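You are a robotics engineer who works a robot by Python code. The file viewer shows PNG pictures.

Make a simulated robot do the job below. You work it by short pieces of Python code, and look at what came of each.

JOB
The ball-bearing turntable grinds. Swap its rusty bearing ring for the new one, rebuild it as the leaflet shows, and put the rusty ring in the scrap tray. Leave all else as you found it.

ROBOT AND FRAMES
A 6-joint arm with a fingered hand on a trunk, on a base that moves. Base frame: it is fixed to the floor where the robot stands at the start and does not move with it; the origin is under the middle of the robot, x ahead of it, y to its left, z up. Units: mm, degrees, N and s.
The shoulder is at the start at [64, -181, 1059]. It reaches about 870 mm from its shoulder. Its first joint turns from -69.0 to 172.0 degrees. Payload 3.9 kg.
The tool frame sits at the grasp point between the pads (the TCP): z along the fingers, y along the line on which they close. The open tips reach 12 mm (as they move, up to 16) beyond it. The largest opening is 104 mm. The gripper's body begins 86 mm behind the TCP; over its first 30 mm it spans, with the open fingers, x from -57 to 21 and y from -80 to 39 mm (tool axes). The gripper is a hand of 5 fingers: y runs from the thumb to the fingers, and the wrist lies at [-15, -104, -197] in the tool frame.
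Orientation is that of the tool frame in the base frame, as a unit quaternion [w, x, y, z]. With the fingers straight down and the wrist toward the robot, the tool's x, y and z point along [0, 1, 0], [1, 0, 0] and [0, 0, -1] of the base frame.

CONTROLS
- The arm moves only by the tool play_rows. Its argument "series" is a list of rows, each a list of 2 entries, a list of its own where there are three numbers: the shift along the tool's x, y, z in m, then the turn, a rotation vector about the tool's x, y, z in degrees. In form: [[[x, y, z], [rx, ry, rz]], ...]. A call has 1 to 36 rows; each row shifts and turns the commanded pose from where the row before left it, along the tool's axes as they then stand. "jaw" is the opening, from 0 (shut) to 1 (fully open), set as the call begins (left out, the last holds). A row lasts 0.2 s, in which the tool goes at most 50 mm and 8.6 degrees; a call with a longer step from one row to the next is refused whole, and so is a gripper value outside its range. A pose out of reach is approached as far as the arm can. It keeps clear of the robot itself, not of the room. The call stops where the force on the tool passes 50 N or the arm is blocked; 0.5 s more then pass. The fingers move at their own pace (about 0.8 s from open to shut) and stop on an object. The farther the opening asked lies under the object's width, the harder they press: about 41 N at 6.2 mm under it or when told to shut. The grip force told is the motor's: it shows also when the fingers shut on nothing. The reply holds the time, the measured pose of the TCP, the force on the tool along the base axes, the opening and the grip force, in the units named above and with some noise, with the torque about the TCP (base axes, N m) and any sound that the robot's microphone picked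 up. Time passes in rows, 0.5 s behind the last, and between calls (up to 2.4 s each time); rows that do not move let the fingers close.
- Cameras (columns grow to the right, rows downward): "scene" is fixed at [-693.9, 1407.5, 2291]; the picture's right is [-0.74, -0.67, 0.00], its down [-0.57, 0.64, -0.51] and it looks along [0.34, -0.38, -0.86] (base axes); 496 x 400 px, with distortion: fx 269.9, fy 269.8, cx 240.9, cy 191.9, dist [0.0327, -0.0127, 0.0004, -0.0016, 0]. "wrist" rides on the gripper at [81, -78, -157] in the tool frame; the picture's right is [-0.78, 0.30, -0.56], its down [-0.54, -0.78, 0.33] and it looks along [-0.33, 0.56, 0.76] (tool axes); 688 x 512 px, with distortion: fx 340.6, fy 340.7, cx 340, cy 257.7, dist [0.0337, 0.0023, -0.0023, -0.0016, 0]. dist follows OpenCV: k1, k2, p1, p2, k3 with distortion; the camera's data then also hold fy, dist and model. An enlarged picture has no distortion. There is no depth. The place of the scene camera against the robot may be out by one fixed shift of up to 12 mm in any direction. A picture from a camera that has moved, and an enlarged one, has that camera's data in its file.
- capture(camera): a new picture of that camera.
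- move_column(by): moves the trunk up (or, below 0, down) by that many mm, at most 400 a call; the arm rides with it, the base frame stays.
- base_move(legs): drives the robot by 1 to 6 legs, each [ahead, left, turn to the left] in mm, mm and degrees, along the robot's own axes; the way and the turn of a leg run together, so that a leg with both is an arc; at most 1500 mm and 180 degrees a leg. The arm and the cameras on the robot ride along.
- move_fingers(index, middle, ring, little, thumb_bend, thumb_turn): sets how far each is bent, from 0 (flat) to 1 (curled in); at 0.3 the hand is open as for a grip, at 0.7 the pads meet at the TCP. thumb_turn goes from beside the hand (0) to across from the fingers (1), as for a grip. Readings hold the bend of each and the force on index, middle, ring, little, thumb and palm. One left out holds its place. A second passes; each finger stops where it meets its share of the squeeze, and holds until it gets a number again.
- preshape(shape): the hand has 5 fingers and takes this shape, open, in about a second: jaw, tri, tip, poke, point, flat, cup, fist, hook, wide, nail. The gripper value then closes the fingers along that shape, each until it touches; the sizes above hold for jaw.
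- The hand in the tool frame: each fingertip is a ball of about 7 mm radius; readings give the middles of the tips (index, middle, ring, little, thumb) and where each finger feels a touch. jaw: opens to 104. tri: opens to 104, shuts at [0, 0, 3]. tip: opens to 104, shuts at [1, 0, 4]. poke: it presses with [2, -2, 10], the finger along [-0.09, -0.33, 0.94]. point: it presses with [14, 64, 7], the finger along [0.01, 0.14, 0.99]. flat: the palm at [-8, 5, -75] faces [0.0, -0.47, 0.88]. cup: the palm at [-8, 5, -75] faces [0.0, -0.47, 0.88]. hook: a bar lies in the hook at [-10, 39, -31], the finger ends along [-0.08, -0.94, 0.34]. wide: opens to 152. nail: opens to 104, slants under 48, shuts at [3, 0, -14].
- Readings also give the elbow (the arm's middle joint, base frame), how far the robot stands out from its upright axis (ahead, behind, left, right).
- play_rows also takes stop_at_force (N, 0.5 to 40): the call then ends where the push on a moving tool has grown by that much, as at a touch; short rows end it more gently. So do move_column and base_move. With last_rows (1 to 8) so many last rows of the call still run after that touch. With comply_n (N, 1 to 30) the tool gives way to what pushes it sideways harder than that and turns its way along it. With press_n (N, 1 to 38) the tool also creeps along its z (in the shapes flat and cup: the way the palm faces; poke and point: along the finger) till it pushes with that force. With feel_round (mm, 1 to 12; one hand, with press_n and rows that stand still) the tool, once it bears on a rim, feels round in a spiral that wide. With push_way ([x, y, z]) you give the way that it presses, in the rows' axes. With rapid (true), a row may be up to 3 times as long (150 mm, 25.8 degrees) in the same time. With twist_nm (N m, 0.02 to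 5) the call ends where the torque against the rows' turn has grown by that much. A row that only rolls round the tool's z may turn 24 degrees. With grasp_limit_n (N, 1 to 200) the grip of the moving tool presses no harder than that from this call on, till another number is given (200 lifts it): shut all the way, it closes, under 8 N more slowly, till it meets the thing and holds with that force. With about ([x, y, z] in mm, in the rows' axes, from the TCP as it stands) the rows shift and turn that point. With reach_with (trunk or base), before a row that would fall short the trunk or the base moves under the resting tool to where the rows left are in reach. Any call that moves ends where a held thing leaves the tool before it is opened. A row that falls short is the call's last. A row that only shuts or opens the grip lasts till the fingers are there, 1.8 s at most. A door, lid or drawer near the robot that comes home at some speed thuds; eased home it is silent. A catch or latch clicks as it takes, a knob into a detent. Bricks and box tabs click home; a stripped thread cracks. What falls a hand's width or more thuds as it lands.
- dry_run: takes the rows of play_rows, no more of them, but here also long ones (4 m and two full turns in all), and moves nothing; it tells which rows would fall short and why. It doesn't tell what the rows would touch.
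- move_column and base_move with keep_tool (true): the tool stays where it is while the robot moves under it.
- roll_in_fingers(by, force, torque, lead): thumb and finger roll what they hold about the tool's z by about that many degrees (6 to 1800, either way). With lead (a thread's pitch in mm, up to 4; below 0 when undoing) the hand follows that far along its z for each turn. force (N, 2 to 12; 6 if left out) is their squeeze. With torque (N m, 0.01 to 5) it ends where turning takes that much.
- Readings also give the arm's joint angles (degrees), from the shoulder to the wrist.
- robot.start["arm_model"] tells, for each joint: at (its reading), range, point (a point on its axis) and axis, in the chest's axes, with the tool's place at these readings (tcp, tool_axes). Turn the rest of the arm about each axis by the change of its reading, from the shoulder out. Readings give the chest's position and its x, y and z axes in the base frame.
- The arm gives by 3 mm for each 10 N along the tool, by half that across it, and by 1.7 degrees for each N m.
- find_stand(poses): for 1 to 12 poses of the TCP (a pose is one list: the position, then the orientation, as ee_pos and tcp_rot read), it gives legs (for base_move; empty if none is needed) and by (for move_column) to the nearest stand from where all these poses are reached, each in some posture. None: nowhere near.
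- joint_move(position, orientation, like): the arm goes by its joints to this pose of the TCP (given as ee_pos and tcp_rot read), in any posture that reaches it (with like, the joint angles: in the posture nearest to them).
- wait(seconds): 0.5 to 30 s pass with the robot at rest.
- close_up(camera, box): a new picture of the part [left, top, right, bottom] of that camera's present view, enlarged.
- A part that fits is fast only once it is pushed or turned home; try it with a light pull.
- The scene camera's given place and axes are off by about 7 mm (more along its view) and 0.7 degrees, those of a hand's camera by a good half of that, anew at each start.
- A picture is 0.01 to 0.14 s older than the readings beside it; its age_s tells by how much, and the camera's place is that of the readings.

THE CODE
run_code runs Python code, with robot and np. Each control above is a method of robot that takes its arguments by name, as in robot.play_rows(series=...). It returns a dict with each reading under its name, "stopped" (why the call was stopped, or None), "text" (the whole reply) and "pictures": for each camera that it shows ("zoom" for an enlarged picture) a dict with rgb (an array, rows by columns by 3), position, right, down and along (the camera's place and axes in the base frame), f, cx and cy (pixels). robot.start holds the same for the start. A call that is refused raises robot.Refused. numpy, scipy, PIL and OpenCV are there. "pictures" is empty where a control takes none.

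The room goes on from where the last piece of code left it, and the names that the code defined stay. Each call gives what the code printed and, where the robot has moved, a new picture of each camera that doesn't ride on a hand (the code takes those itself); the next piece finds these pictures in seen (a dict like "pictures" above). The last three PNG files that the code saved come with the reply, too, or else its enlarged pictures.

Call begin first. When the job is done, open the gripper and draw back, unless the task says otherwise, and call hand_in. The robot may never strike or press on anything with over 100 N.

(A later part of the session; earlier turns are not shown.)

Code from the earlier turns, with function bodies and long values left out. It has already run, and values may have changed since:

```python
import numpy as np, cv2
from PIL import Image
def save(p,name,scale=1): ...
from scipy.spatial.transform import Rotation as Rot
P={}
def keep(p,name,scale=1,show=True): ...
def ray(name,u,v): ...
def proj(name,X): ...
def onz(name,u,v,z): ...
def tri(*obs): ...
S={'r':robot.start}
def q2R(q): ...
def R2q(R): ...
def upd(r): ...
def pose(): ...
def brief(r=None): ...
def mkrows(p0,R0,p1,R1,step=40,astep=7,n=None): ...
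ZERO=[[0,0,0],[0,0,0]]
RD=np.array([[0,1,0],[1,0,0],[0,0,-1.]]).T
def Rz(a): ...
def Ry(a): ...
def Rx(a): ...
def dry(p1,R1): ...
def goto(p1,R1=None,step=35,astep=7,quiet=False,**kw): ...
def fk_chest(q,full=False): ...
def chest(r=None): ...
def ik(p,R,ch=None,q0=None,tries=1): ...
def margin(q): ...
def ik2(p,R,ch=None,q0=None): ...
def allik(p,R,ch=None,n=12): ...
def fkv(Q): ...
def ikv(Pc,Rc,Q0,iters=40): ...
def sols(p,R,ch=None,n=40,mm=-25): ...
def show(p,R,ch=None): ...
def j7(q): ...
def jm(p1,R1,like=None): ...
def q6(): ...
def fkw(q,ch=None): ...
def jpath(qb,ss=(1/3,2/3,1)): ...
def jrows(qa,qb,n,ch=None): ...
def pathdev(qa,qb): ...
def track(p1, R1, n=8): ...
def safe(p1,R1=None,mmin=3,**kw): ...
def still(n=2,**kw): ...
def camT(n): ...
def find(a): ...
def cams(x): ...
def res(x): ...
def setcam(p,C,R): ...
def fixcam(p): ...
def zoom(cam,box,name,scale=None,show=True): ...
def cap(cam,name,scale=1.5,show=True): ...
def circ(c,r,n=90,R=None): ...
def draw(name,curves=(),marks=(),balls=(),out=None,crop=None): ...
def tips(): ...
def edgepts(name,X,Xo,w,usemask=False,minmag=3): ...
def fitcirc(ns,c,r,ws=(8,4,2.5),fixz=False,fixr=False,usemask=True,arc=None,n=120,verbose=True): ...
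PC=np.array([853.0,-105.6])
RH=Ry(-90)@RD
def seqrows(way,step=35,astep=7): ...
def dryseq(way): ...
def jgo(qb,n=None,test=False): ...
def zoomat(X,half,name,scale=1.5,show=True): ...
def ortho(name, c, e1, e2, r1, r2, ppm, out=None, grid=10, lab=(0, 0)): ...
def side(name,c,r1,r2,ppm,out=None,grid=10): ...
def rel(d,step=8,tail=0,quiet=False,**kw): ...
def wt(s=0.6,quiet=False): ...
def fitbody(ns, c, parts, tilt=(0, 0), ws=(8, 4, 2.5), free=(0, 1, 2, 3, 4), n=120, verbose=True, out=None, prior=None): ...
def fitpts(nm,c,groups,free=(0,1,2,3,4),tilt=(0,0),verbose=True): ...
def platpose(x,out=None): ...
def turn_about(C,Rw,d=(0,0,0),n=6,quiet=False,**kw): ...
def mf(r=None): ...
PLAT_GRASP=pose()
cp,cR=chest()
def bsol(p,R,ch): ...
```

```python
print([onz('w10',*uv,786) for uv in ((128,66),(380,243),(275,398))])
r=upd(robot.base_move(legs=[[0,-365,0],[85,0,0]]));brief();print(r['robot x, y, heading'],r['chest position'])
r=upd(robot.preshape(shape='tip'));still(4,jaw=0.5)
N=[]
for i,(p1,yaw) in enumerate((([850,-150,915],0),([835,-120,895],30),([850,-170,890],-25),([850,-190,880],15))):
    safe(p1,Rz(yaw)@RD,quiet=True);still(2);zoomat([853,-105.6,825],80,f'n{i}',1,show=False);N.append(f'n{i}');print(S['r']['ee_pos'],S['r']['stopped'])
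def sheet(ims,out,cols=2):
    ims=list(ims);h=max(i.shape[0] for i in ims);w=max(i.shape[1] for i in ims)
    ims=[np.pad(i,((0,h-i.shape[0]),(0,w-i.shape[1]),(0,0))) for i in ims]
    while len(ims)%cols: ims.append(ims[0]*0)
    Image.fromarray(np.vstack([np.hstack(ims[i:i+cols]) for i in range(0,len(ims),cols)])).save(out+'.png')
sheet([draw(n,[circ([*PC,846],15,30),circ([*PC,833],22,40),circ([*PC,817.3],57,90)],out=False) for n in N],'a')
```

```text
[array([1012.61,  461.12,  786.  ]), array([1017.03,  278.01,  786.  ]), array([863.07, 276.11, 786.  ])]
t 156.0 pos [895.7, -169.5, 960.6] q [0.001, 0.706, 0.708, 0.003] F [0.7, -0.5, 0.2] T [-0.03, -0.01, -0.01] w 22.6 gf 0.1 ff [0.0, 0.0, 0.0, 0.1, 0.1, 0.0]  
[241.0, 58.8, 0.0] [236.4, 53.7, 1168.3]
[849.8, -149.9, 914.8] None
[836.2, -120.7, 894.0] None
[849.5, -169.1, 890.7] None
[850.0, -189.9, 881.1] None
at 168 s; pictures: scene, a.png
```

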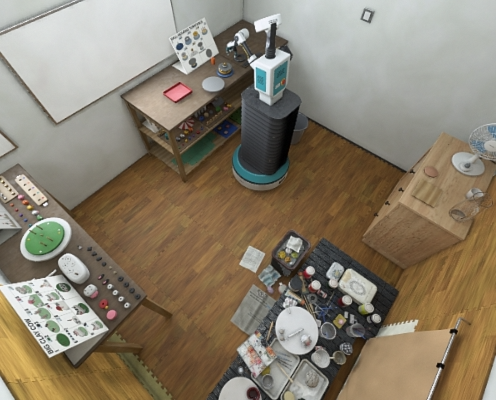

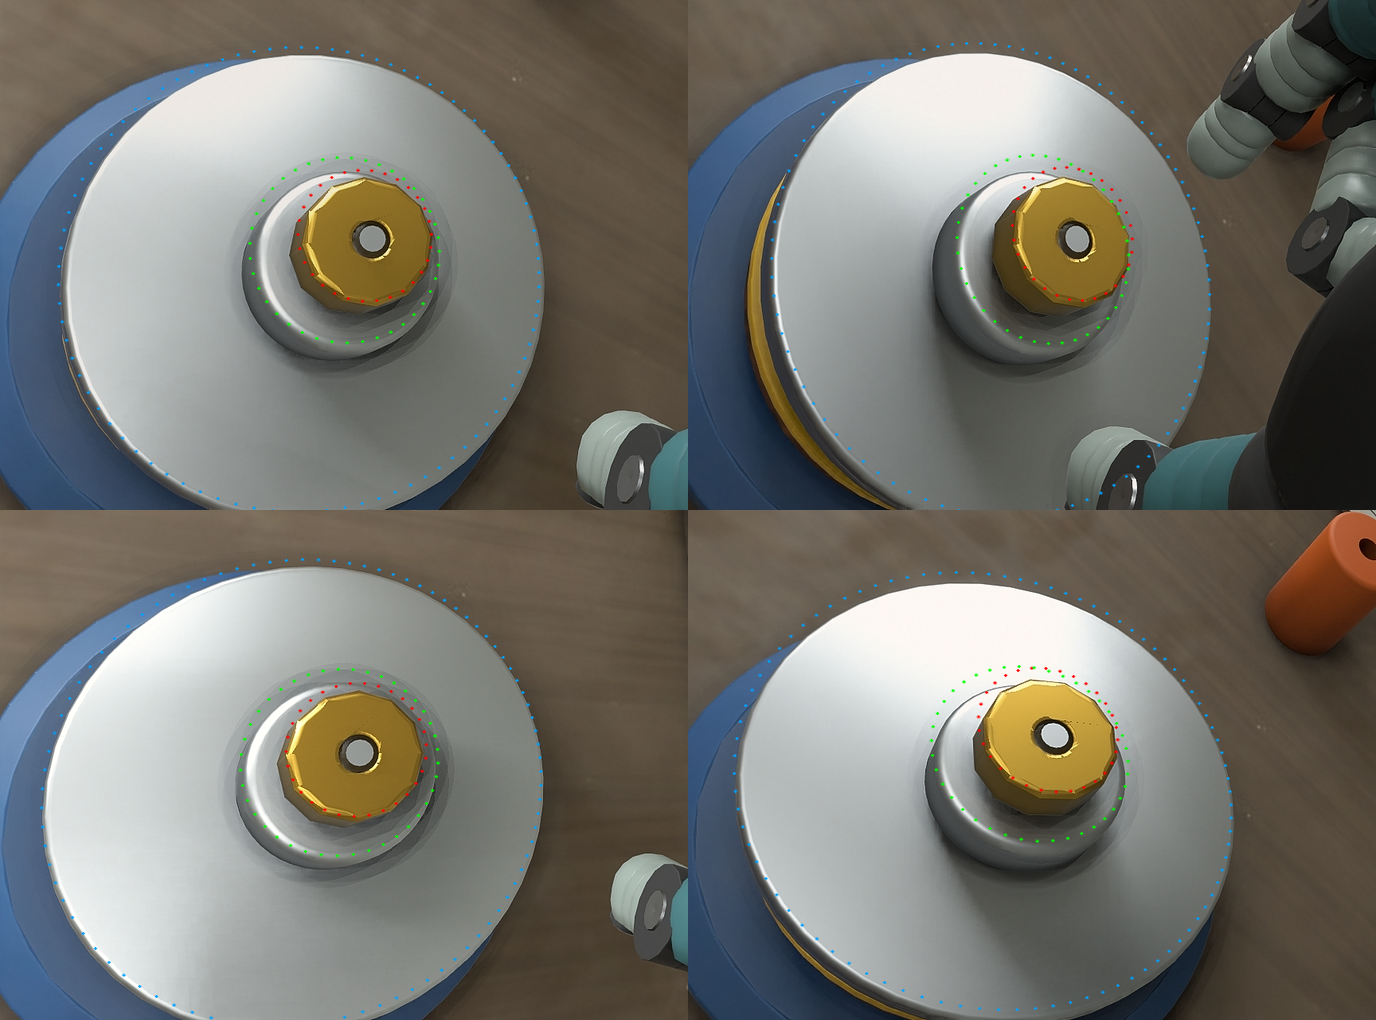

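```python
print(tri(('n0',372,239),('n1',389,239),('n2',360,243),('n3',367,225)))
top=fitcirc(N,tri(('n0',372,239),('n1',389,239),('n2',360,243),('n3',367,225))[0],2.9,ws=(4,2.5),n=40)
rc=fitcirc(N,[851.5,-106,817],56.5,ws=(10,5,3),arc=(-1.1,0))
nt=fitcirc(N,[851.5,-106,845],14.5,ws=(8,5,3),arc=(-1.1,0))
hb=fitcirc(N,[851.5,-106,817.5],21.5,ws=(8,5,3),arc=(0.3,1.1))
# side look at the nut
safe([800,-130,880],Ry(-30)@RD,quiet=True);still(2);zoomat([852,-106,832],40,'n4',1.5)
print(P['n4']['position']);side('n4',top,(-40,40),(800,860),10,'b',grid=5);
```

```text
(array([ 852.46, -106.95,  845.81]), array([0.29, 0.42, 1.14, 0.43]))
[ 852.81 -107.17  845.76    2.96] n 141 med 0.3
[ 852.26 -108.1   815.35   57.53] n 196 med 0.4
[ 852.44 -107.27  844.85   14.25] n 211 med 0.6
[ 851.43 -107.78  817.9    21.58] n 160 med 0.43
[664.13 -59.6  977.5 ]
at 169 s; pictures: scene, n4.png, b.png
```

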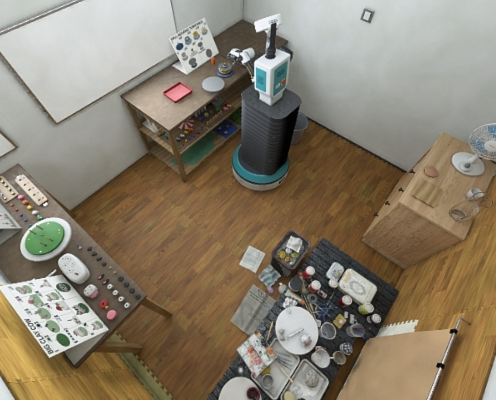

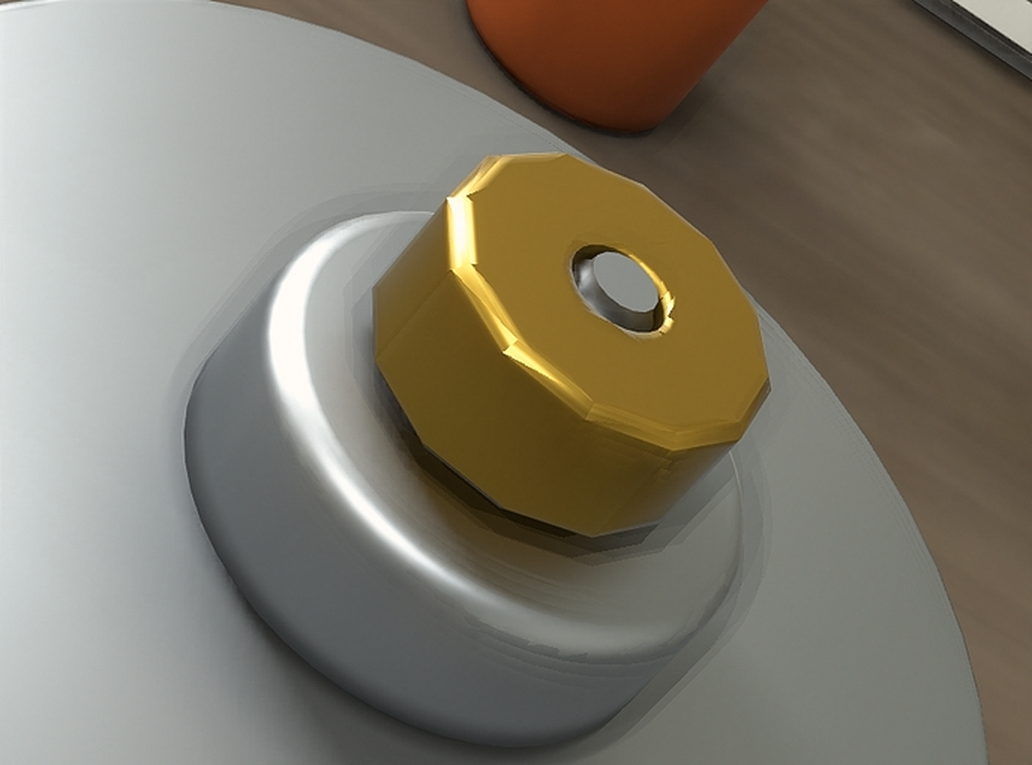

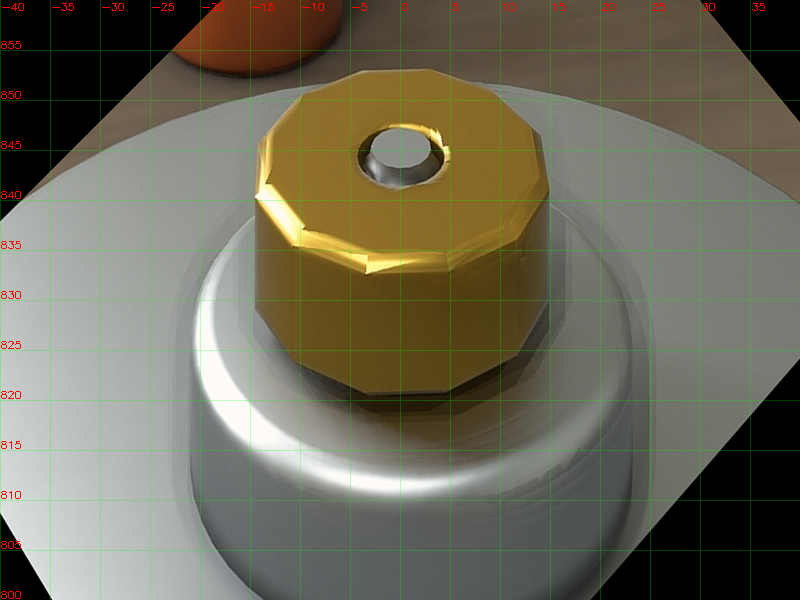

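```python
PC=np.array([852.6,-107.2])
def avgpose(n=3):
    ps=[];qs=[]
    for i in range(n):
        r=still(1);ps.append(r['ee_pos']);qs.append(r['tcp_rot'])
    qs=np.array(qs);qs*=np.sign(qs@qs[0])[:,None];q=qs.mean(0)
    S['r']=dict(S['r']);S['r']['ee_pos']=np.mean(ps,0).round(2).tolist();S['r']['tcp_rot']=(q/np.linalg.norm(q)).round(4).tolist()
    return np.array(ps)
def fine(p1,R1,tol=0.6,n=3,**kw):
    for i in range(n):
        avgpose(2);p,R=pose();e=np.linalg.norm(p-p1);a=np.degrees(Rot.from_matrix(R.T@R1).magnitude())
        if e<tol and a<0.5: break
        r=goto(p1,R1,quiet=True,**kw)
        if r['stopped']: print('STOP',r['stopped']);break
    else: avgpose(2)
    print('at',pose()[0],'err',pose()[0]-p1,'ang',round(np.degrees(Rot.from_matrix(pose()[1].T@R1).magnitude()),2),'F',S['r']['ft_force'])
RN=Rz(15)@RD
safe([*PC,880],RN,quiet=True);still(4,jaw=0.4)
safe([*PC,862],RN,quiet=True);print(avgpose(5))
fine(np.r_[PC,862],RN)
safe([*PC,844.5],RN,step=4,stop_at_force=3);fine(np.r_[PC,844.5],RN,stop_at_force=3)
zoomat([*PC,840],45,'a',show=False);draw('a',[circ([*PC,845],14.3,36)],balls=[(x,7) for x in tips()[[0,4]]]);print(tips())
```

```text
[[ 852.1 -107.   860. ]
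 [ 852.  -106.9  860. ]
 [ 852.1 -106.9  860.1]
 [ 852.1 -106.9  860.1]
 [ 852.1 -106.9  860.1]]
at [ 852.3  -107.25  861.2 ] err [-0.3  -0.05 -0.8 ] ang 0.42 F [0.7, -0.7, 0.4]
t 179.9 pos [853.7, -107.1, 845.0] q [-0.002, 0.609, 0.793, 0.003] F [0.0, -0.3, 0.3] T [-0.01, 0.0, -0.01] w 41.1 gf 0.0 ff [0.0, 0.0, 0.1, 0.0, 0.0, 0.0]  
at [ 852.35 -107.05  841.9 ] err [-0.25  0.15 -2.6 ] ang 0.45 F [-0.2, -0.2, 0.4]
[[ 877.7   -99.6   838.56]
 [ 850.89 -117.19  888.46]
 [ 852.12 -133.66  896.51]
 [ 853.69 -144.13  904.38]
 [ 824.75 -114.47  838.43]]
at 184 s; pictures: scene, a.png
```

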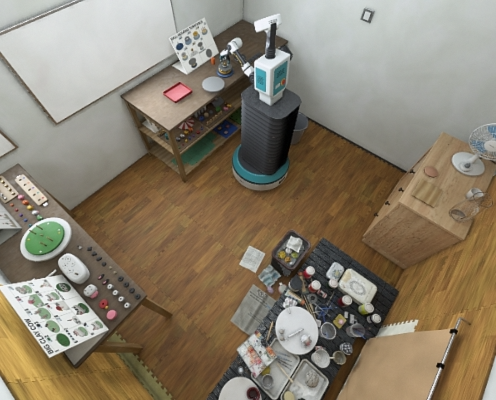

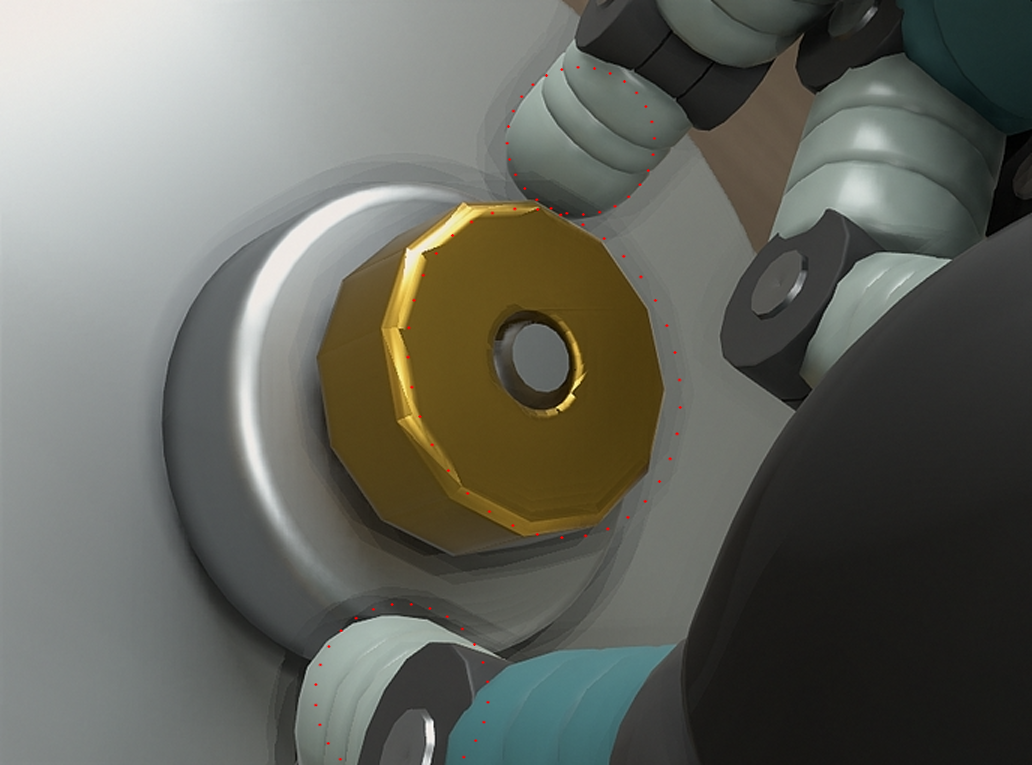

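```python
def toppos(name='t',z=845.7,c=None):
    c=PC if c is None else c
    zoomat([*c,z],25,name,1,show=False)
    return fitcirc([name],[*c,z],2.96,ws=(22,10,4),fixz=True,fixr=True,n=40,verbose=False)[:2]
c=onz('a',540,357,845.7)[:2];print(c)
for d in ([0,0,0],[0,0,1],[0,0,1],[0,0,1],[0,0,1],[0,0,1],[0,0,-1],[0,0,-1],[0,0,-1],[0,1,0],[0,-1,0],[1,0,0],[-1,0,0]):
    r=rel(d,tail=2,quiet=True);c=toppos(c=c);print(d,r['ee_pos'],r['tcp_rot'],q6(),c,r['chest position'])
```

```text
[ 852.3  -105.68]
[0, 0, 0] [852.3, -107.0, 841.9] [0.001, 0.607, 0.795, 0.003] [ 38.1  -5.9  91.2   3.2 -87.8 -12.8] [ 852.32 -105.8 ] [237.3, 54.6, 1168.7]
[0, 0, 1] [851.1, -107.7, 844.5] [0.0, 0.607, 0.795, 0.003] [ 38.3  -5.9  91.3   3.3 -88.  -12.8] [ 851.96 -106.02] [237.3, 54.6, 1168.7]
[0, 0, 1] [851.8, -107.4, 845.8] [0.0, 0.607, 0.795, 0.002] [ 38.3  -6.   91.4   3.1 -88.2 -12.8] [ 853.4  -106.32] [237.2, 54.6, 1168.7]
[0, 0, 1] [852.0, -107.6, 845.9] [0.001, 0.607, 0.795, 0.003] [ 38.3  -6.   91.4   3.2 -88.2 -12.8] [ 853.22 -105.3 ] [237.3, 54.6, 1168.7]
[0, 0, 1] [851.5, -108.0, 846.2] [0.001, 0.607, 0.795, 0.002] [ 38.5  -6.   91.4   3.2 -88.4 -12.7] [ 852.31 -105.38] [237.3, 54.6, 1168.7]
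[0, 0, 1] [851.4, -106.2, 848.3] [0.001, 0.607, 0.795, 0.003] [ 38.5  -6.1  91.6   3.1 -88.6 -12.7] [ 852.75 -105.53] [237.3, 54.6, 1168.7]
[0, 0, -1] [851.6, -108.1, 847.6] [0.0, 0.607, 0.795, 0.003] [ 38.5  -6.   91.5   3.1 -88.4 -12.7] [ 853.3  -106.65] [237.3, 54.6, 1168.7]
[0, 0, -1] [851.4, -107.0, 846.9] [0.001, 0.607, 0.795, 0.003] [ 38.3  -5.9  91.6   3.2 -88.4 -12.8] [ 852.39 -106.32] [237.2, 54.5, 1168.8]
[0, 0, -1] [852.4, -107.7, 846.4] [0.001, 0.607, 0.795, 0.003] [ 38.3  -5.9  91.4   3.2 -88.2 -12.8] [ 851.35 -105.6 ] [237.3, 54.6, 1168.7]
[0, 1, 0] [852.4, -107.5, 845.3] [0.0, 0.607, 0.795, 0.002] [ 38.4  -6.1  91.3   3.1 -88.1 -12.8] [ 852.   -105.86] [237.3, 54.6, 1168.7]
[0, -1, 0] [852.4, -107.3, 846.2] [0.001, 0.607, 0.795, 0.003] [ 38.3  -6.   91.4   3.2 -88.3 -12.8] [ 853.73 -105.61] [237.2, 54.5, 1168.7]
[1, 0, 0] [851.4, -106.8, 845.1] [0.001, 0.607, 0.795, 0.002] [ 38.4  -6.   91.1   3.1 -88.  -12.8] [ 853.23 -106.16] [237.3, 54.6, 1168.7]
[-1, 0, 0] [850.4, -106.0, 845.4] [0.001, 0.607, 0.795, 0.003] [ 38.3  -6.1  91.4   3.1 -88.2 -12.8] [ 852.91 -107.9 ] [237.2, 54.6, 1168.8]
at 193 s; pictures: scene, 368_zoom.png, 371_zoom.png, 374_zoom.png
```

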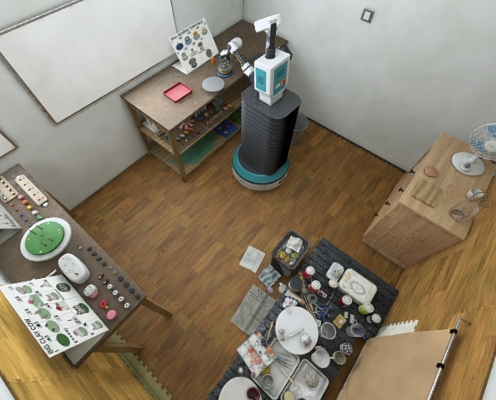

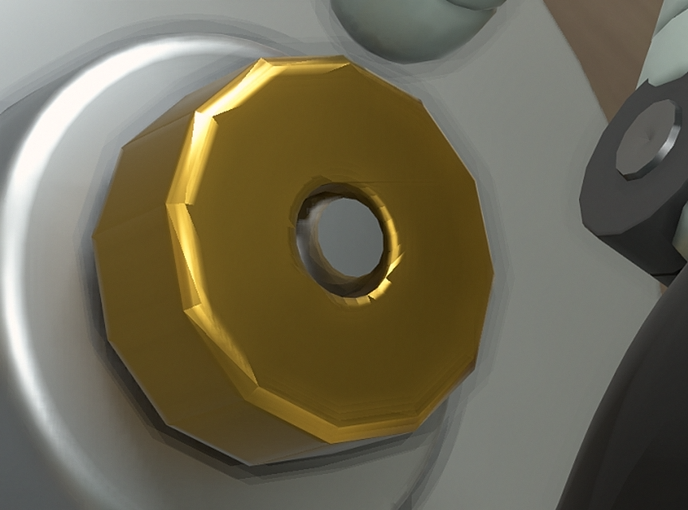

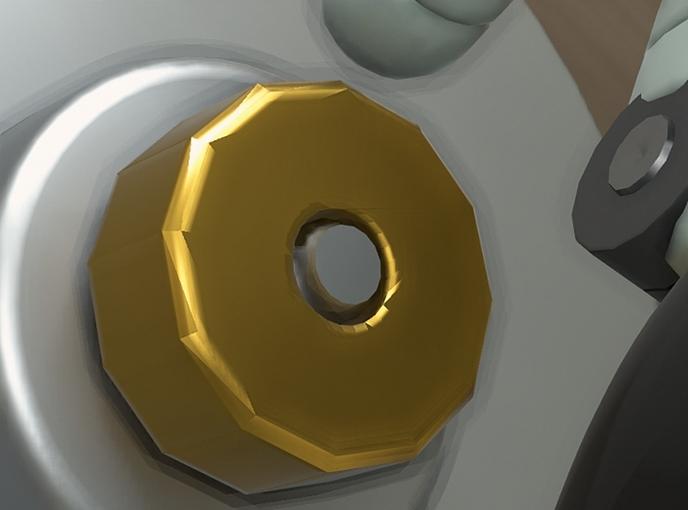

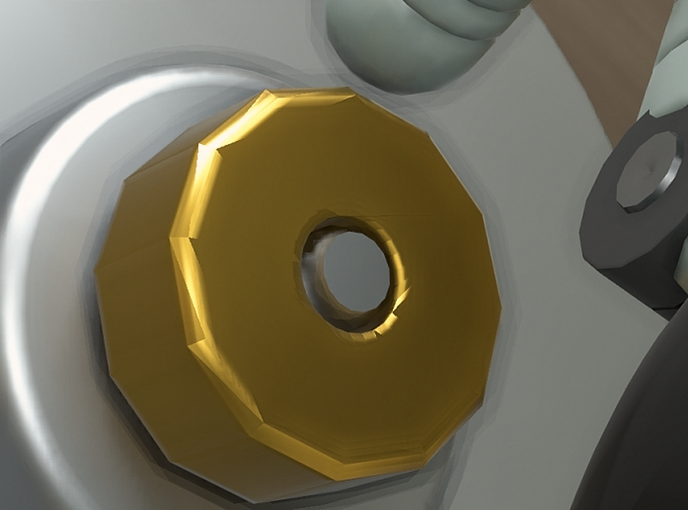

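```python
# camera mount in the tool frame, from several readings
A=[];B=[]
for d in ([0,0,2],[0,0,2],[0,0,2],[0,0,-2],[0,0,-2],[0,0,-2]):
    r=rel(d,tail=2,quiet=True);q=cap('wrist','_',1,False);p,R=pose();A.append(R.T@(q['position']-p));B.append(R.T@np.array([q['right'],q['down'],q['along']]).T)
MP=np.mean(A,0);MR=Rot.from_matrix(np.array(B)).mean().as_matrix();print(MP,np.std(A,0))
def rawpose(r=None):
    r=r or S['r'];return np.array(r['ee_pos'],float),q2R(r['tcp_rot'])
E={}
def reset(r): E['p'],E['R']=rawpose(r);E['V']=0.5;E['last']=E['p'].copy()
reset(S['r'])
def pose(): return E['p'].copy(),E['R'].copy()
def upd(r,rows=None):
    S['r']=r;pm,Rm=rawpose(r)
    if rows is None or r['stopped']:
        if rows is None and np.linalg.norm(pm-E['last'])<0.35: return r
        reset(r);return r
    p,R=pose();dist=0;ang=0
    for d,a in rows:
        p=p+R@np.array(d)*1000;R=R@Rot.from_rotvec(np.radians(a)).as_matrix();dist+=np.linalg.norm(d)*1000;ang+=np.linalg.norm(a)
    V=E['V']+(0.004*dist+0.02*ang+(0.1 if dist+ang>0 else 0))**2
    if np.linalg.norm(pm-p)>4: reset(r);return r
    if np.linalg.norm(pm-E['last'])>0.35:
        k=V/(V+0.5);p=p+k*(pm-p);V*=1-k
        R=R@Rot.from_rotvec(max(k,0.3)*Rot.from_matrix(R.T@Rm).as_rotvec()).as_matrix()
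    E.update(p=p,R=R,V=V,last=pm);return r
def play(rows,**kw):
    r=robot.play_rows(series=rows,**kw)
    return upd(r,None if ('press_n' in kw or 'comply_n' in kw or 'about' in kw) else rows)
def still(n=2,**kw): return play([ZERO]*n,**kw)
def goto(p1,R1=None,step=35,astep=7,quiet=False,tail=1,**kw):
    p0,R0=pose()
    if R1 is None: R1=R0
    rows=mkrows(p0,R0,p1,R1,step,astep)+[ZERO]*tail
    while rows:
        r=play(rows[:36],**kw); rows=rows[36:]
        if r['stopped']: break
    if not quiet or r['stopped']: brief(r)
    return r
def rel(d,step=8,tail=0,quiet=False,**kw): return goto(pose()[0]+np.array(d,float),None,step=step,tail=tail,quiet=quiet,**kw)
def fixcam(q):
    p,R=pose();setcam(q,p+R@MP,R@MR)
def jgo(qb,test=False):
    qa=q6();ch=chest()
    for n in range(2,36):
        rows=jrows(qa,qb,n,ch)
        if max(np.linalg.norm(r[0]) for r in rows)<0.03 and max(np.linalg.norm(r[1]) for r in rows)<4: break
    t=robot.dry_run(series=rows)['text'].split('\n')[0];print('to',fkw(qb)[0],len(rows),t)
    if not test:
        if not t.startswith('every'): raise RuntimeError(t)
        r=play(rows+[ZERO]);brief();print(q6(),r['elbow'])
cs=[]
for z in (850,855,848,844.5):
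    goto([*PC,z],RN,step=4,quiet=True,tail=2);c=toppos(c=np.array([852.6,-106]));cs.append(c);print(pose()[0],S['r']['ee_pos'],c)
```

```text
[  81.42  -79.61 -150.08] [0.32 0.33 0.43]
[ 852.6  -106.39  849.44] [852.6, -105.6, 848.9] [ 852.62 -106.17]
[ 852.39 -107.48  854.82] [852.0, -108.0, 854.5] [ 851.96 -106.56]
[ 852.46 -106.95  847.67] [852.1, -106.3, 846.8] [ 852.97 -106.36]
[ 852.48 -107.11  844.73] [852.1, -106.8, 845.5] [ 852.11 -106.09]
at 201 s; pictures: scene, 393_zoom.png, 396_zoom.png, 399_zoom.png
```

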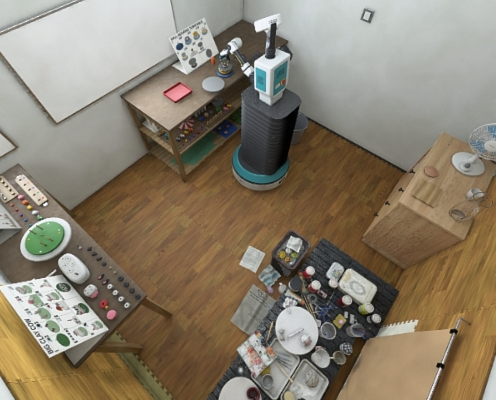

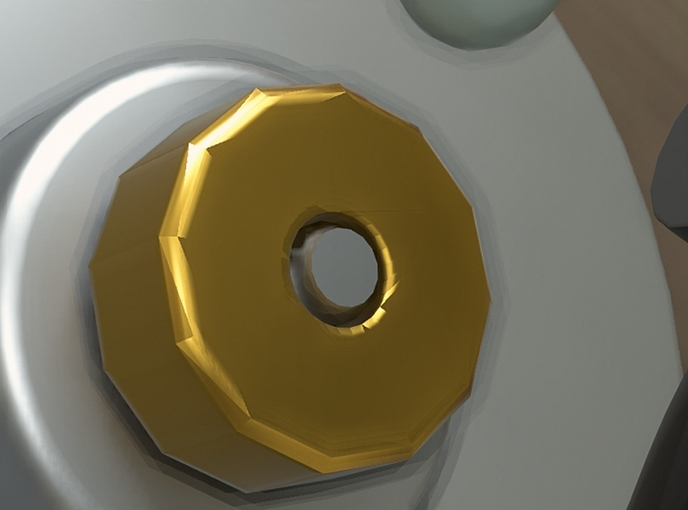

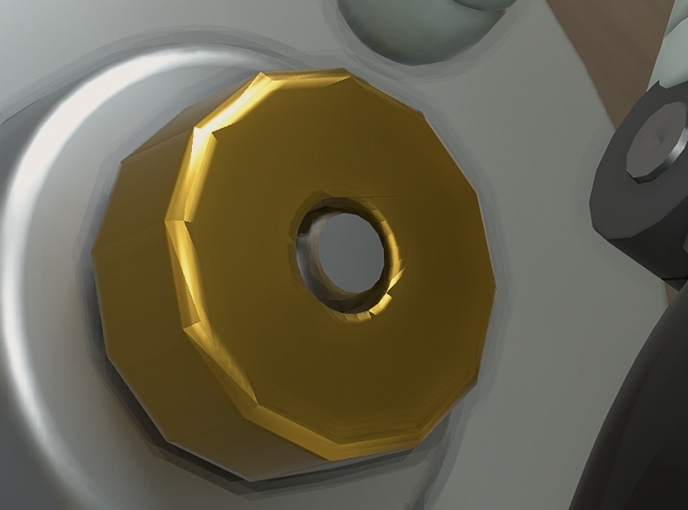

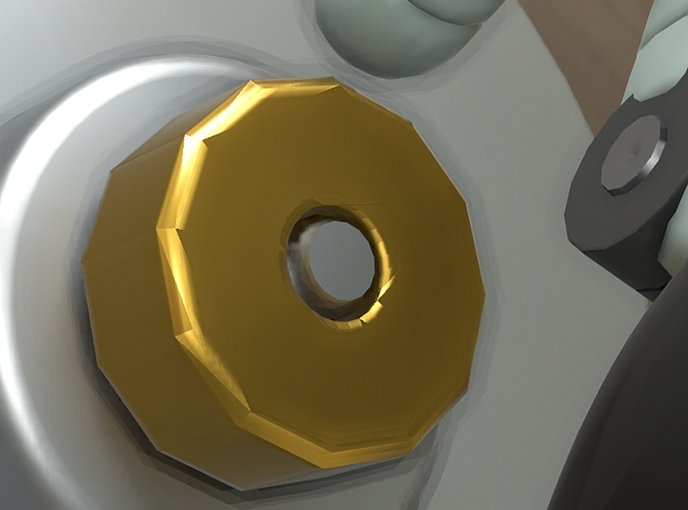

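```python
PC=np.array([852.5,-106.6])
goto([*PC,844.5],RN,quiet=True)
r=still(6,jaw=0.2,grasp_limit_n=6);brief();print(r['touch'],r['fingertips'],mf())
r=still(3,jaw=0.33,grasp_limit_n=200)
r=upd(robot.roll_in_fingers(by=-360,force=10,lead=-1.25));print(r['text'])
zoomat([*PC,840],35,'a');
```

```text
t 203.2 pos [853.2, -106.5, 845.2] q [0.003, 0.61, 0.792, 0.002] F [2.3, 0.2, 0.4] T [0.03, -0.02, -0.01] w 24.7 gf 6.0 ff [6.9, 0.0, 0.1, 0.0, 4.0, 0.1]  
[[0.1, 14.8, 3.9], None, None, None, [-0.2, -14.6, 1.7]] [[0.0, 19.5, 3.9], [-8.5, -2.2, -57.8], [-24.7, -6.5, -65.1], [-35.7, -6.0, -69.7], [0.3, -20.4, 1.9]] [1.85 0.73 0.17]
time: 237.4
ee_pos: [851.5, -102.3, 845.0]
tcp_rot: [-0.005, 0.537, 0.844, 0.004]
ft_force: [-0.6, 1.2, 0.2]
mean force: [-0.65, 1.04, -0.01]
ft_torque: [0.0, 0.01, -0.03]
grip_width: 0.2
gripper_force: 5.2
shape: tip
bend: [0.69, 1.0, 1.0, 1.0, 0.7, 1.0]
finger forces: [0.1, 0.0, 0.0, 0.0, 0.1, 0.0]
fingertips: [[1.2, 6.7, 3.5], [-9.0, -2.7, -57.7], [-24.8, -4.9, -65.0], [-37.8, -6.1, -69.9], [-1.6, -3.2, 2.9]]
joint angles: [39.7, -3.7, 0.0, 90.3, 11.5, -90.4, -20.1]
elbow: [491.0, -104.1, 910.6]
trunk travel left (down, up): [-273.0, 185.0]
robot x, y, heading: [241.0, 58.8, 0.0]
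stands out: [661.0, 316.0, 293.0, 285.0]
chest position: [237.3, 54.6, 1168.7]
chest axes: [[0.9957, 0.0013, -0.0925], [-0.0011, 1.0, 0.0017], [0.0925, -0.0016, 0.9957]]
fingers rolled: -71.0
strokes: 2
stopped: the grip shut on nothing
at 237 s; pictures: scene, a.png
```

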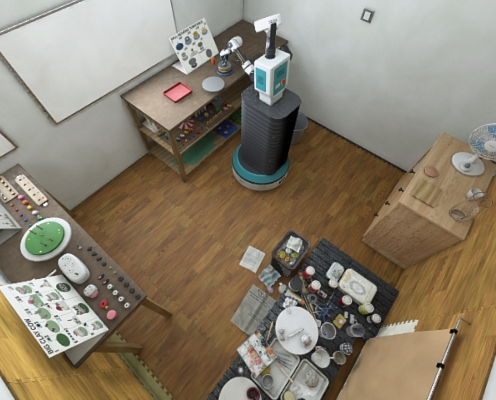

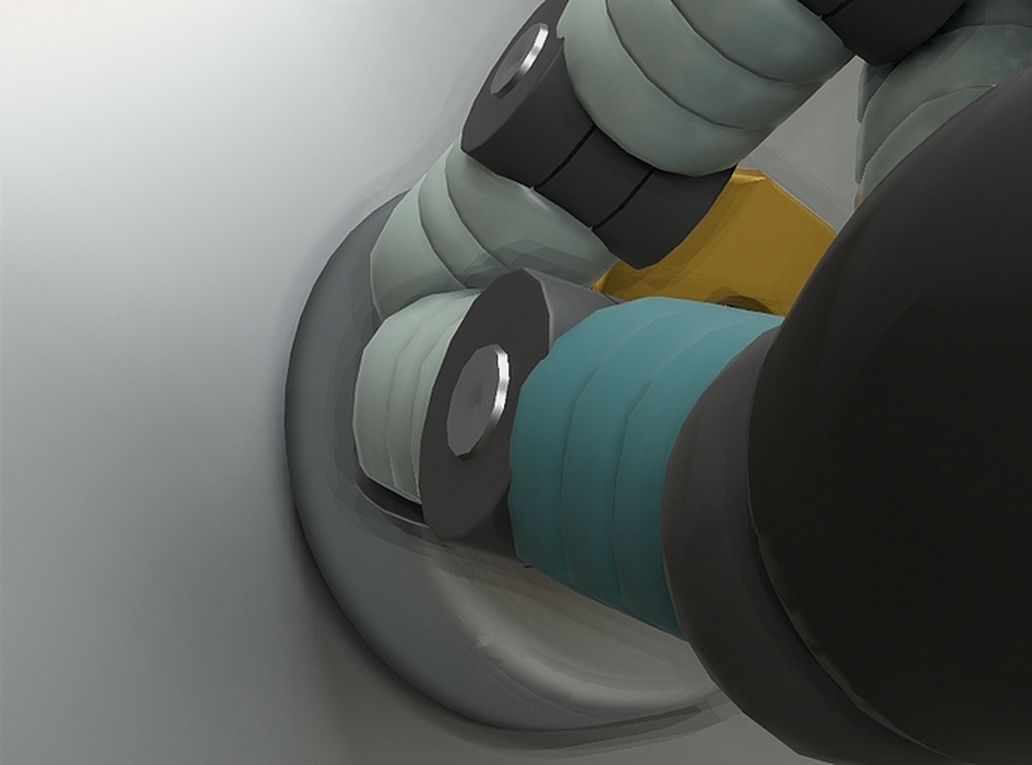

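```python
r=rel([0,4,0],quiet=True)
r=rel([0,0,25],step=5,stop_at_force=4)
still(4,jaw=0.45)
goto([852,-125,880],RN,quiet=True,tail=2)
zoomat([*PC,820],95,'a',show=False);draw('a',[circ([*PC,845],14.3,36),circ([*PC,816],57.5),circ([*PC,766],75)]);
```

```text
t 239.8 pos [852.3, -99.5, 870.4] q [-0.004, 0.537, 0.844, 0.004] F [0.8, -0.7, 0.3] T [-0.02, -0.02, 0.01] w 0.2 gf 29.7 ff [0.1, 0.0, 0.0, 0.0, 0.0, 0.0]
at 243 s; pictures: scene, a.png
```

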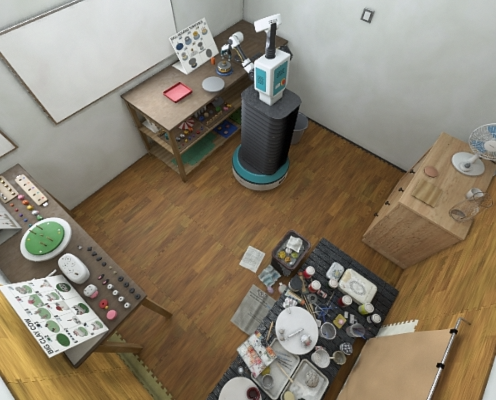

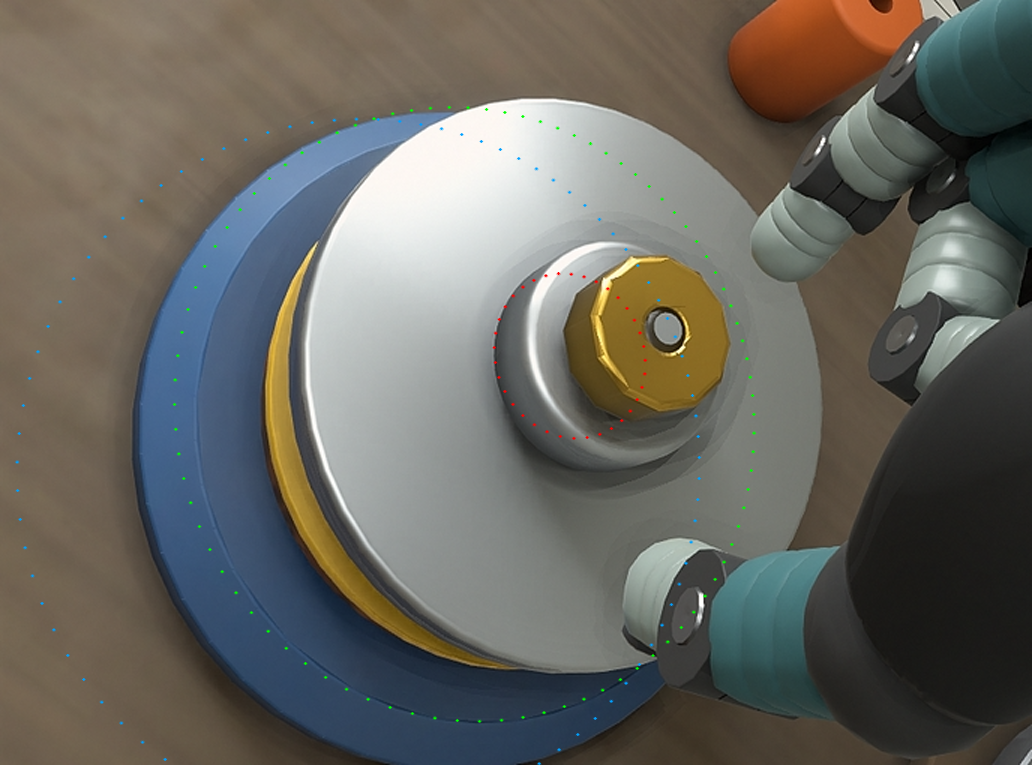

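```python
c=onz('a',666,329,845.7)[:2];print(c)
cs=[toppos(c=c)]
r=upd(robot.preshape(shape='tri'));still(4,jaw=0.42)
for yaw in (-30,50):
    goto([*cs[0],872],Rz(yaw)@RD,quiet=True,tail=2);cs.append(toppos(f't{yaw}',c=cs[0]))
print(cs,fitcirc(['t-30','t50'],[*cs[0],845.7],2.96,fixr=True,ws=(10,4),n=40))
PC=np.mean(cs,0);print(PC)
for yaw in (-45,-30,0,30,50,60): print(yaw,bsol([*PC,845],Rz(yaw)@RD,chest()))
dryseq([([*PC,845],Rz(55)@RD),([*PC,845],Rz(0)@RD),([*PC,845],Rz(-45)@RD)])
zoomat([*PC,800],100,'a');
```

```text
[ 868.87 -117.09]
[ 869.91 -117.99  845.86    2.96] n 69 med 0.43
[array([ 869.3 , -117.34]), array([ 869.97, -118.15]), array([ 869.98, -117.97])] [ 869.91 -117.99  845.86    2.96]
[ 869.75 -117.82]
-45 (array([ 44.13, -15.77,  71.28, -40.74, -85.66,  46.28]), np.float64(2.5558604248837267e-13), np.float64(7.2286763376216285), np.float64(102.99563534884254))
-30 (array([ 41.7 , -14.09,  77.79, -31.83, -82.81,  30.22]), np.float64(1.9484381036967238e-13), np.float64(8.907152315600118), np.float64(108.13587749346975))
0 (array([ 40.4 ,  -7.77,  85.29,  -7.8 , -83.5 ,   0.7 ]), np.float64(3.948116437262121e-13), np.float64(15.226590480202624), np.float64(108.29152812351919))
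30 (array([ 43.52,   0.14,  83.62,  17.68, -88.82, -25.08]), np.float64(4.710662028058416e-13), np.float64(23.140145945406214), np.float64(110.1645557287253))
50 (array([ 48.28,   3.93,  76.53,  31.31, -93.73, -42.61]), np.float64(3.1481205718814623e-13), np.float64(21.267670026813008), np.float64(96.45399044062644))
60 (array([ 51.54,   5.01,  71.05,  36.22, -96.6 , -51.93]), np.float64(1.3526582013782633e-13), np.float64(18.39643911901217), np.float64(85.39282830764543))
every row is in reach
at 251 s; pictures: scene, a.png
```

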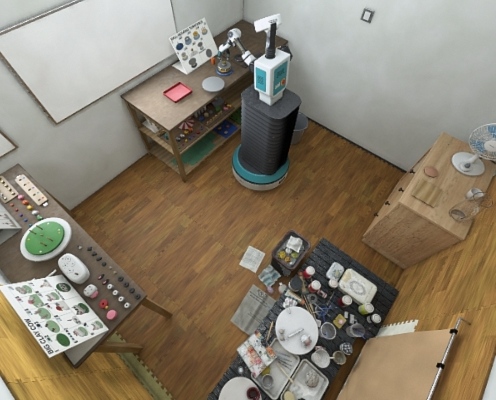

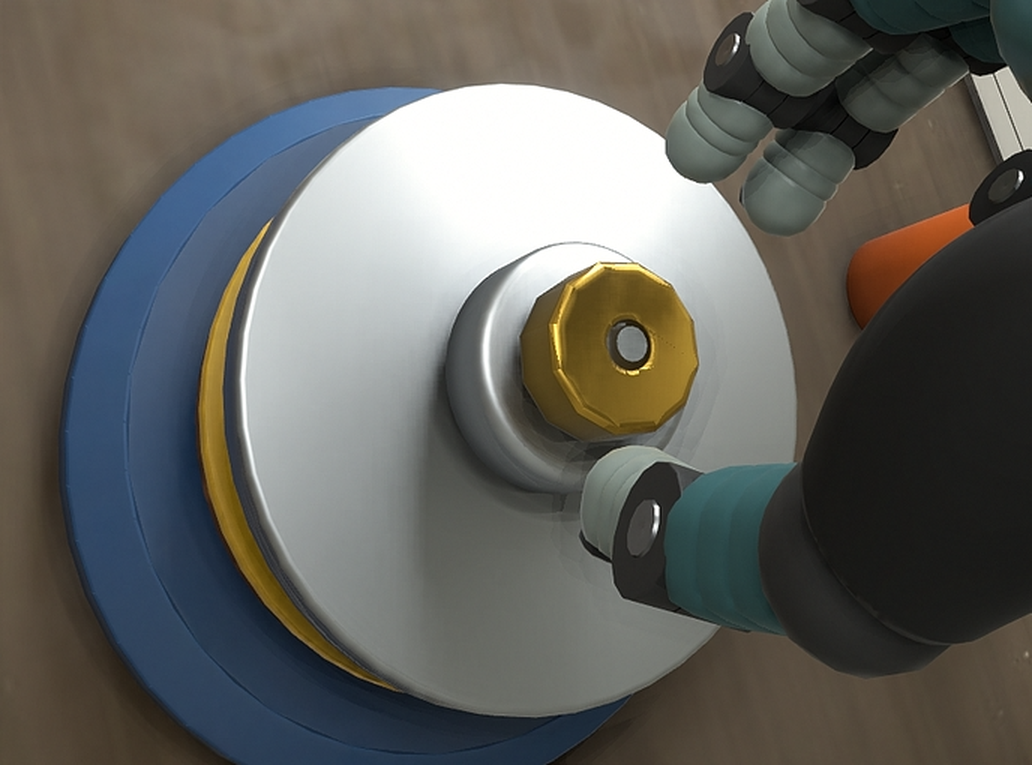

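```python
PC=np.array([869.9,-118.0])
def nutpose(yaw,z,off=(0,1.1)):
    R=Rz(yaw)@RD;return np.r_[PC,z]-R@[off[0],off[1],0],R
def yawnow():
    R=pose()[1];return np.degrees(np.arctan2(R[1,1],R[0,1]))
def arc(y1,z1,off=(0,1.1),da=8,quiet=True,tail=1,**kw):
    y0=yawnow();p0,R0=pose();z0=p0[2];n=int(np.ceil(abs(y1-y0)/da));rows=[]
    for s in np.linspace(0,1,n+1)[1:]:
        p1,R1=nutpose(y0+(y1-y0)*s,z0+(z1-z0)*s,off);rows+=mkrows(p0,R0,p1,R1,n=1);p0,R0=p1,R1
    r=play(rows+[ZERO]*tail,**kw)
    if not quiet or r['stopped']: brief(r)
    return r
goto(*nutpose(-30,865),quiet=True);goto(*nutpose(-30,844.5),step=5,quiet=True,stop_at_force=3)
r=still(7,jaw=0.15,grasp_limit_n=15);brief();print(r['touch'],r['fingertips'],mf())
zoomat([*PC,800],100,'k0',1,show=False)
for y in (-22,-14,0,20):
    r=arc(y,844.5,da=4,tail=0);print(y,r['ft_force'],r['ft_torque'],r['finger forces'],r['touch'],r['fingertips'][0],r['fingertips'][4])
still(2);zoomat([*PC,800],100,'k1',1,show=False)
def topview(n,z,half=90,ppm=4,c=None,grid=0):
    c=PC if c is None else c
    return ortho(n,[c[0],c[1],z],[0,-1,0],[1,0,0],(-half,half),(-half,half),ppm,grid=grid)
sheet([topview('k0',775),topview('k1',775)],'a')
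```

```text
t 257.1 pos [869.6, -119.3, 843.0] q [0.0, 0.866, 0.5, 0.002] F [-1.8, -0.6, -0.1] T [-0.02, -0.04, -0.02] w 23.1 gf 15.2 ff [6.3, 6.3, 0.0, 0.0, 13.8, 0.0]  
[[7.6, 15.0, 3.6], [-6.5, 14.0, 3.5], None, None, [-0.1, -13.5, 3.0]] [[8.9, 19.5, 3.3], [-8.4, 17.2, 4.0], [-25.3, -6.3, -65.1], [-36.0, -5.7, -70.1], [-0.2, -18.8, 2.9]] [-0.98 -0.26  0.24]
-22 [-1.2, -3.7, -1.0] [-0.03, -0.02, -0.12] [7.6, 7.9, 0.1, 0.0, 12.1, 0.1] [[7.9, 14.4, 4.5], [-6.2, 13.8, 3.8], None, None, [3.2, -13.3, 1.6]] [8.1, 19.9, 4.6] [2.1, -17.8, 2.2]
-14 [-0.8, -2.7, -0.2] [-0.02, 0.0, -0.2] [8.1, 7.4, 0.0, 0.1, 12.5, 0.0] [[7.9, 16.2, 3.6], [-6.8, 14.0, 4.3], None, None, [2.8, -11.8, 2.7]] [9.4, 20.4, 4.5] [2.4, -17.5, 3.2]
0 [0.9, -2.3, -1.6] [-0.01, 0.0, -0.27] [7.3, 10.7, 0.0, 0.0, 13.3, 0.1] [[7.0, 16.5, 4.1], [-7.0, 13.4, 4.5], None, None, [1.5, -11.8, 2.8]] [9.1, 19.9, 4.2] [3.8, -17.2, 3.1]
20 [1.9, 1.8, -0.1] [0.02, -0.02, 0.02] [8.5, 8.9, 0.0, 0.1, 11.3, 0.0] [[6.9, 15.1, 4.3], [-6.9, 14.6, 3.9], None, None, [-4.5, -13.0, 2.3]] [8.8, 17.3, 4.0] [-4.9, -16.5, 1.7]
at 262 s; pictures: scene, a.png
```

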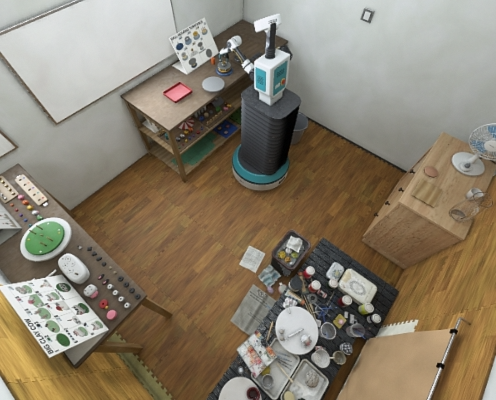

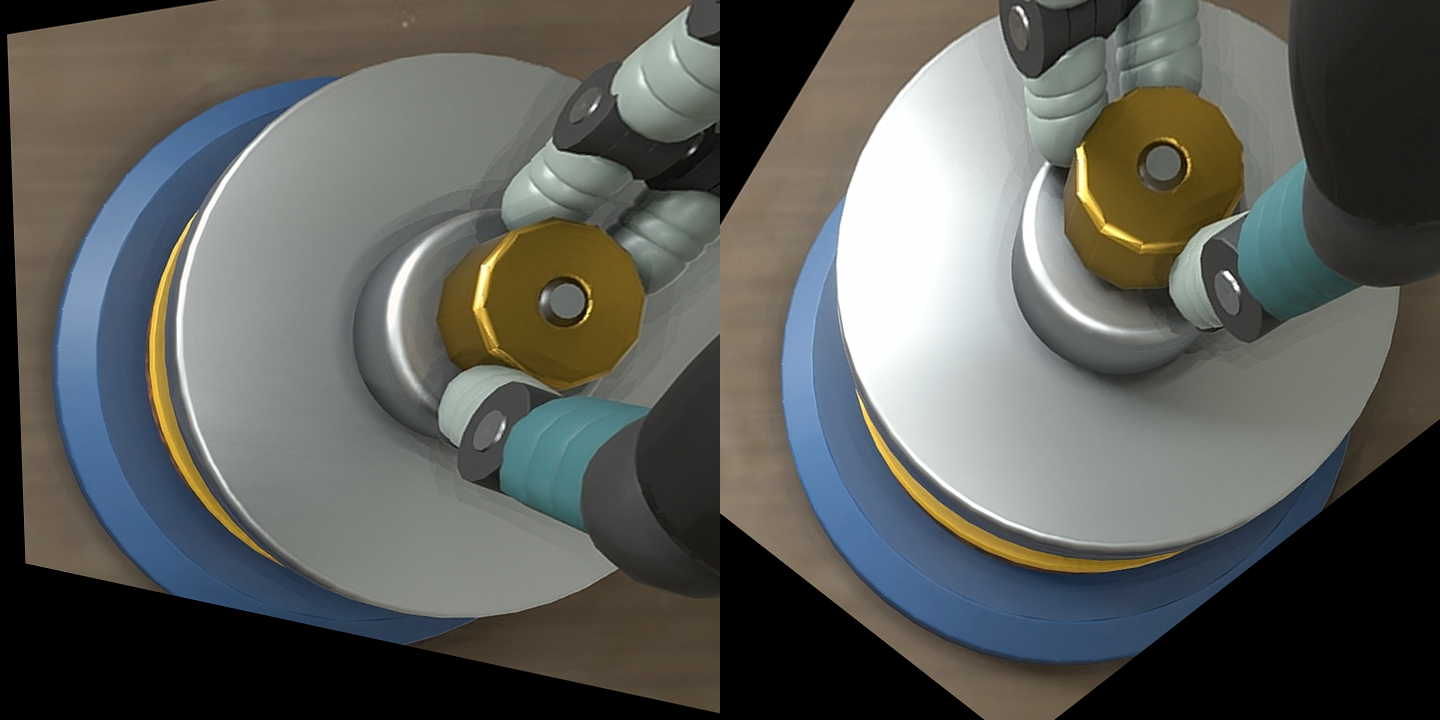

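```python
def stroke(y0,y1,z0,dz,grip=7,openj=0.34,**kw):
    still(3,jaw=openj)
    arc(y0,z0,da=8.4,tail=0)
    r=still(5,jaw=0.15,grasp_limit_n=grip);a=(r['grip_width'],r['finger forces'],r['fingertips'][4],mf())
    r=arc(y1,z0+dz,da=7,tail=2,**kw)
    print(round(z0,1),a,'|',r['finger forces'],r['fingertips'][4],mf(),r['ft_torque'][2],r['stopped'])
    return r
for i in range(4): stroke(-35,55,844.5+0.3*i,0.3)
still(3,jaw=0.36);arc(15,846)
zoomat([*PC,840],30,'a');print(toppos());
```

```text
844.5 (25.6, [2.8, 1.0, 0.1, 0.0, 3.5, 0.1], [0.2, -18.8, 2.3], array([ 0.46, -0.24, -0.03])) | [4.3, 5.8, 0.0, 0.1, 3.4, 0.1] [-1.2, -17.3, 2.4] [ 5.8   1.37 -0.01] -0.05 None
844.8 (22.7, [4.4, 2.3, 0.1, 0.1, 4.6, 0.0], [0.2, -18.9, 2.9], array([ 0.39, -0.95,  0.27])) | [5.9, 3.3, 0.0, 0.0, 5.1, 0.1] [-0.8, -18.1, 1.9] [ 7.   -0.17  0.1 ] -0.03 None
845.1 (22.1, [3.9, 1.1, 0.0, 0.1, 7.3, 0.1], [0.0, -20.3, 2.4], array([-0.91,  0.55,  0.05])) | [6.0, 3.0, 0.0, 0.1, 5.8, 0.0] [-1.2, -17.4, 3.2] [ 2.35  1.31 -0.01] -0.08 None
845.4 (21.6, [3.7, 1.7, 0.0, 0.0, 4.5, 0.0], [0.5, -22.2, 3.6], array([0.15, 0.02, 0.33])) | [5.0, 4.7, 0.1, 0.0, 5.1, 0.0] [-0.2, -19.6, 3.1] [4.05 2.21 1.54] -0.02 None
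[ 869.35 -116.42]
at 305 s; pictures: scene, a.png
```

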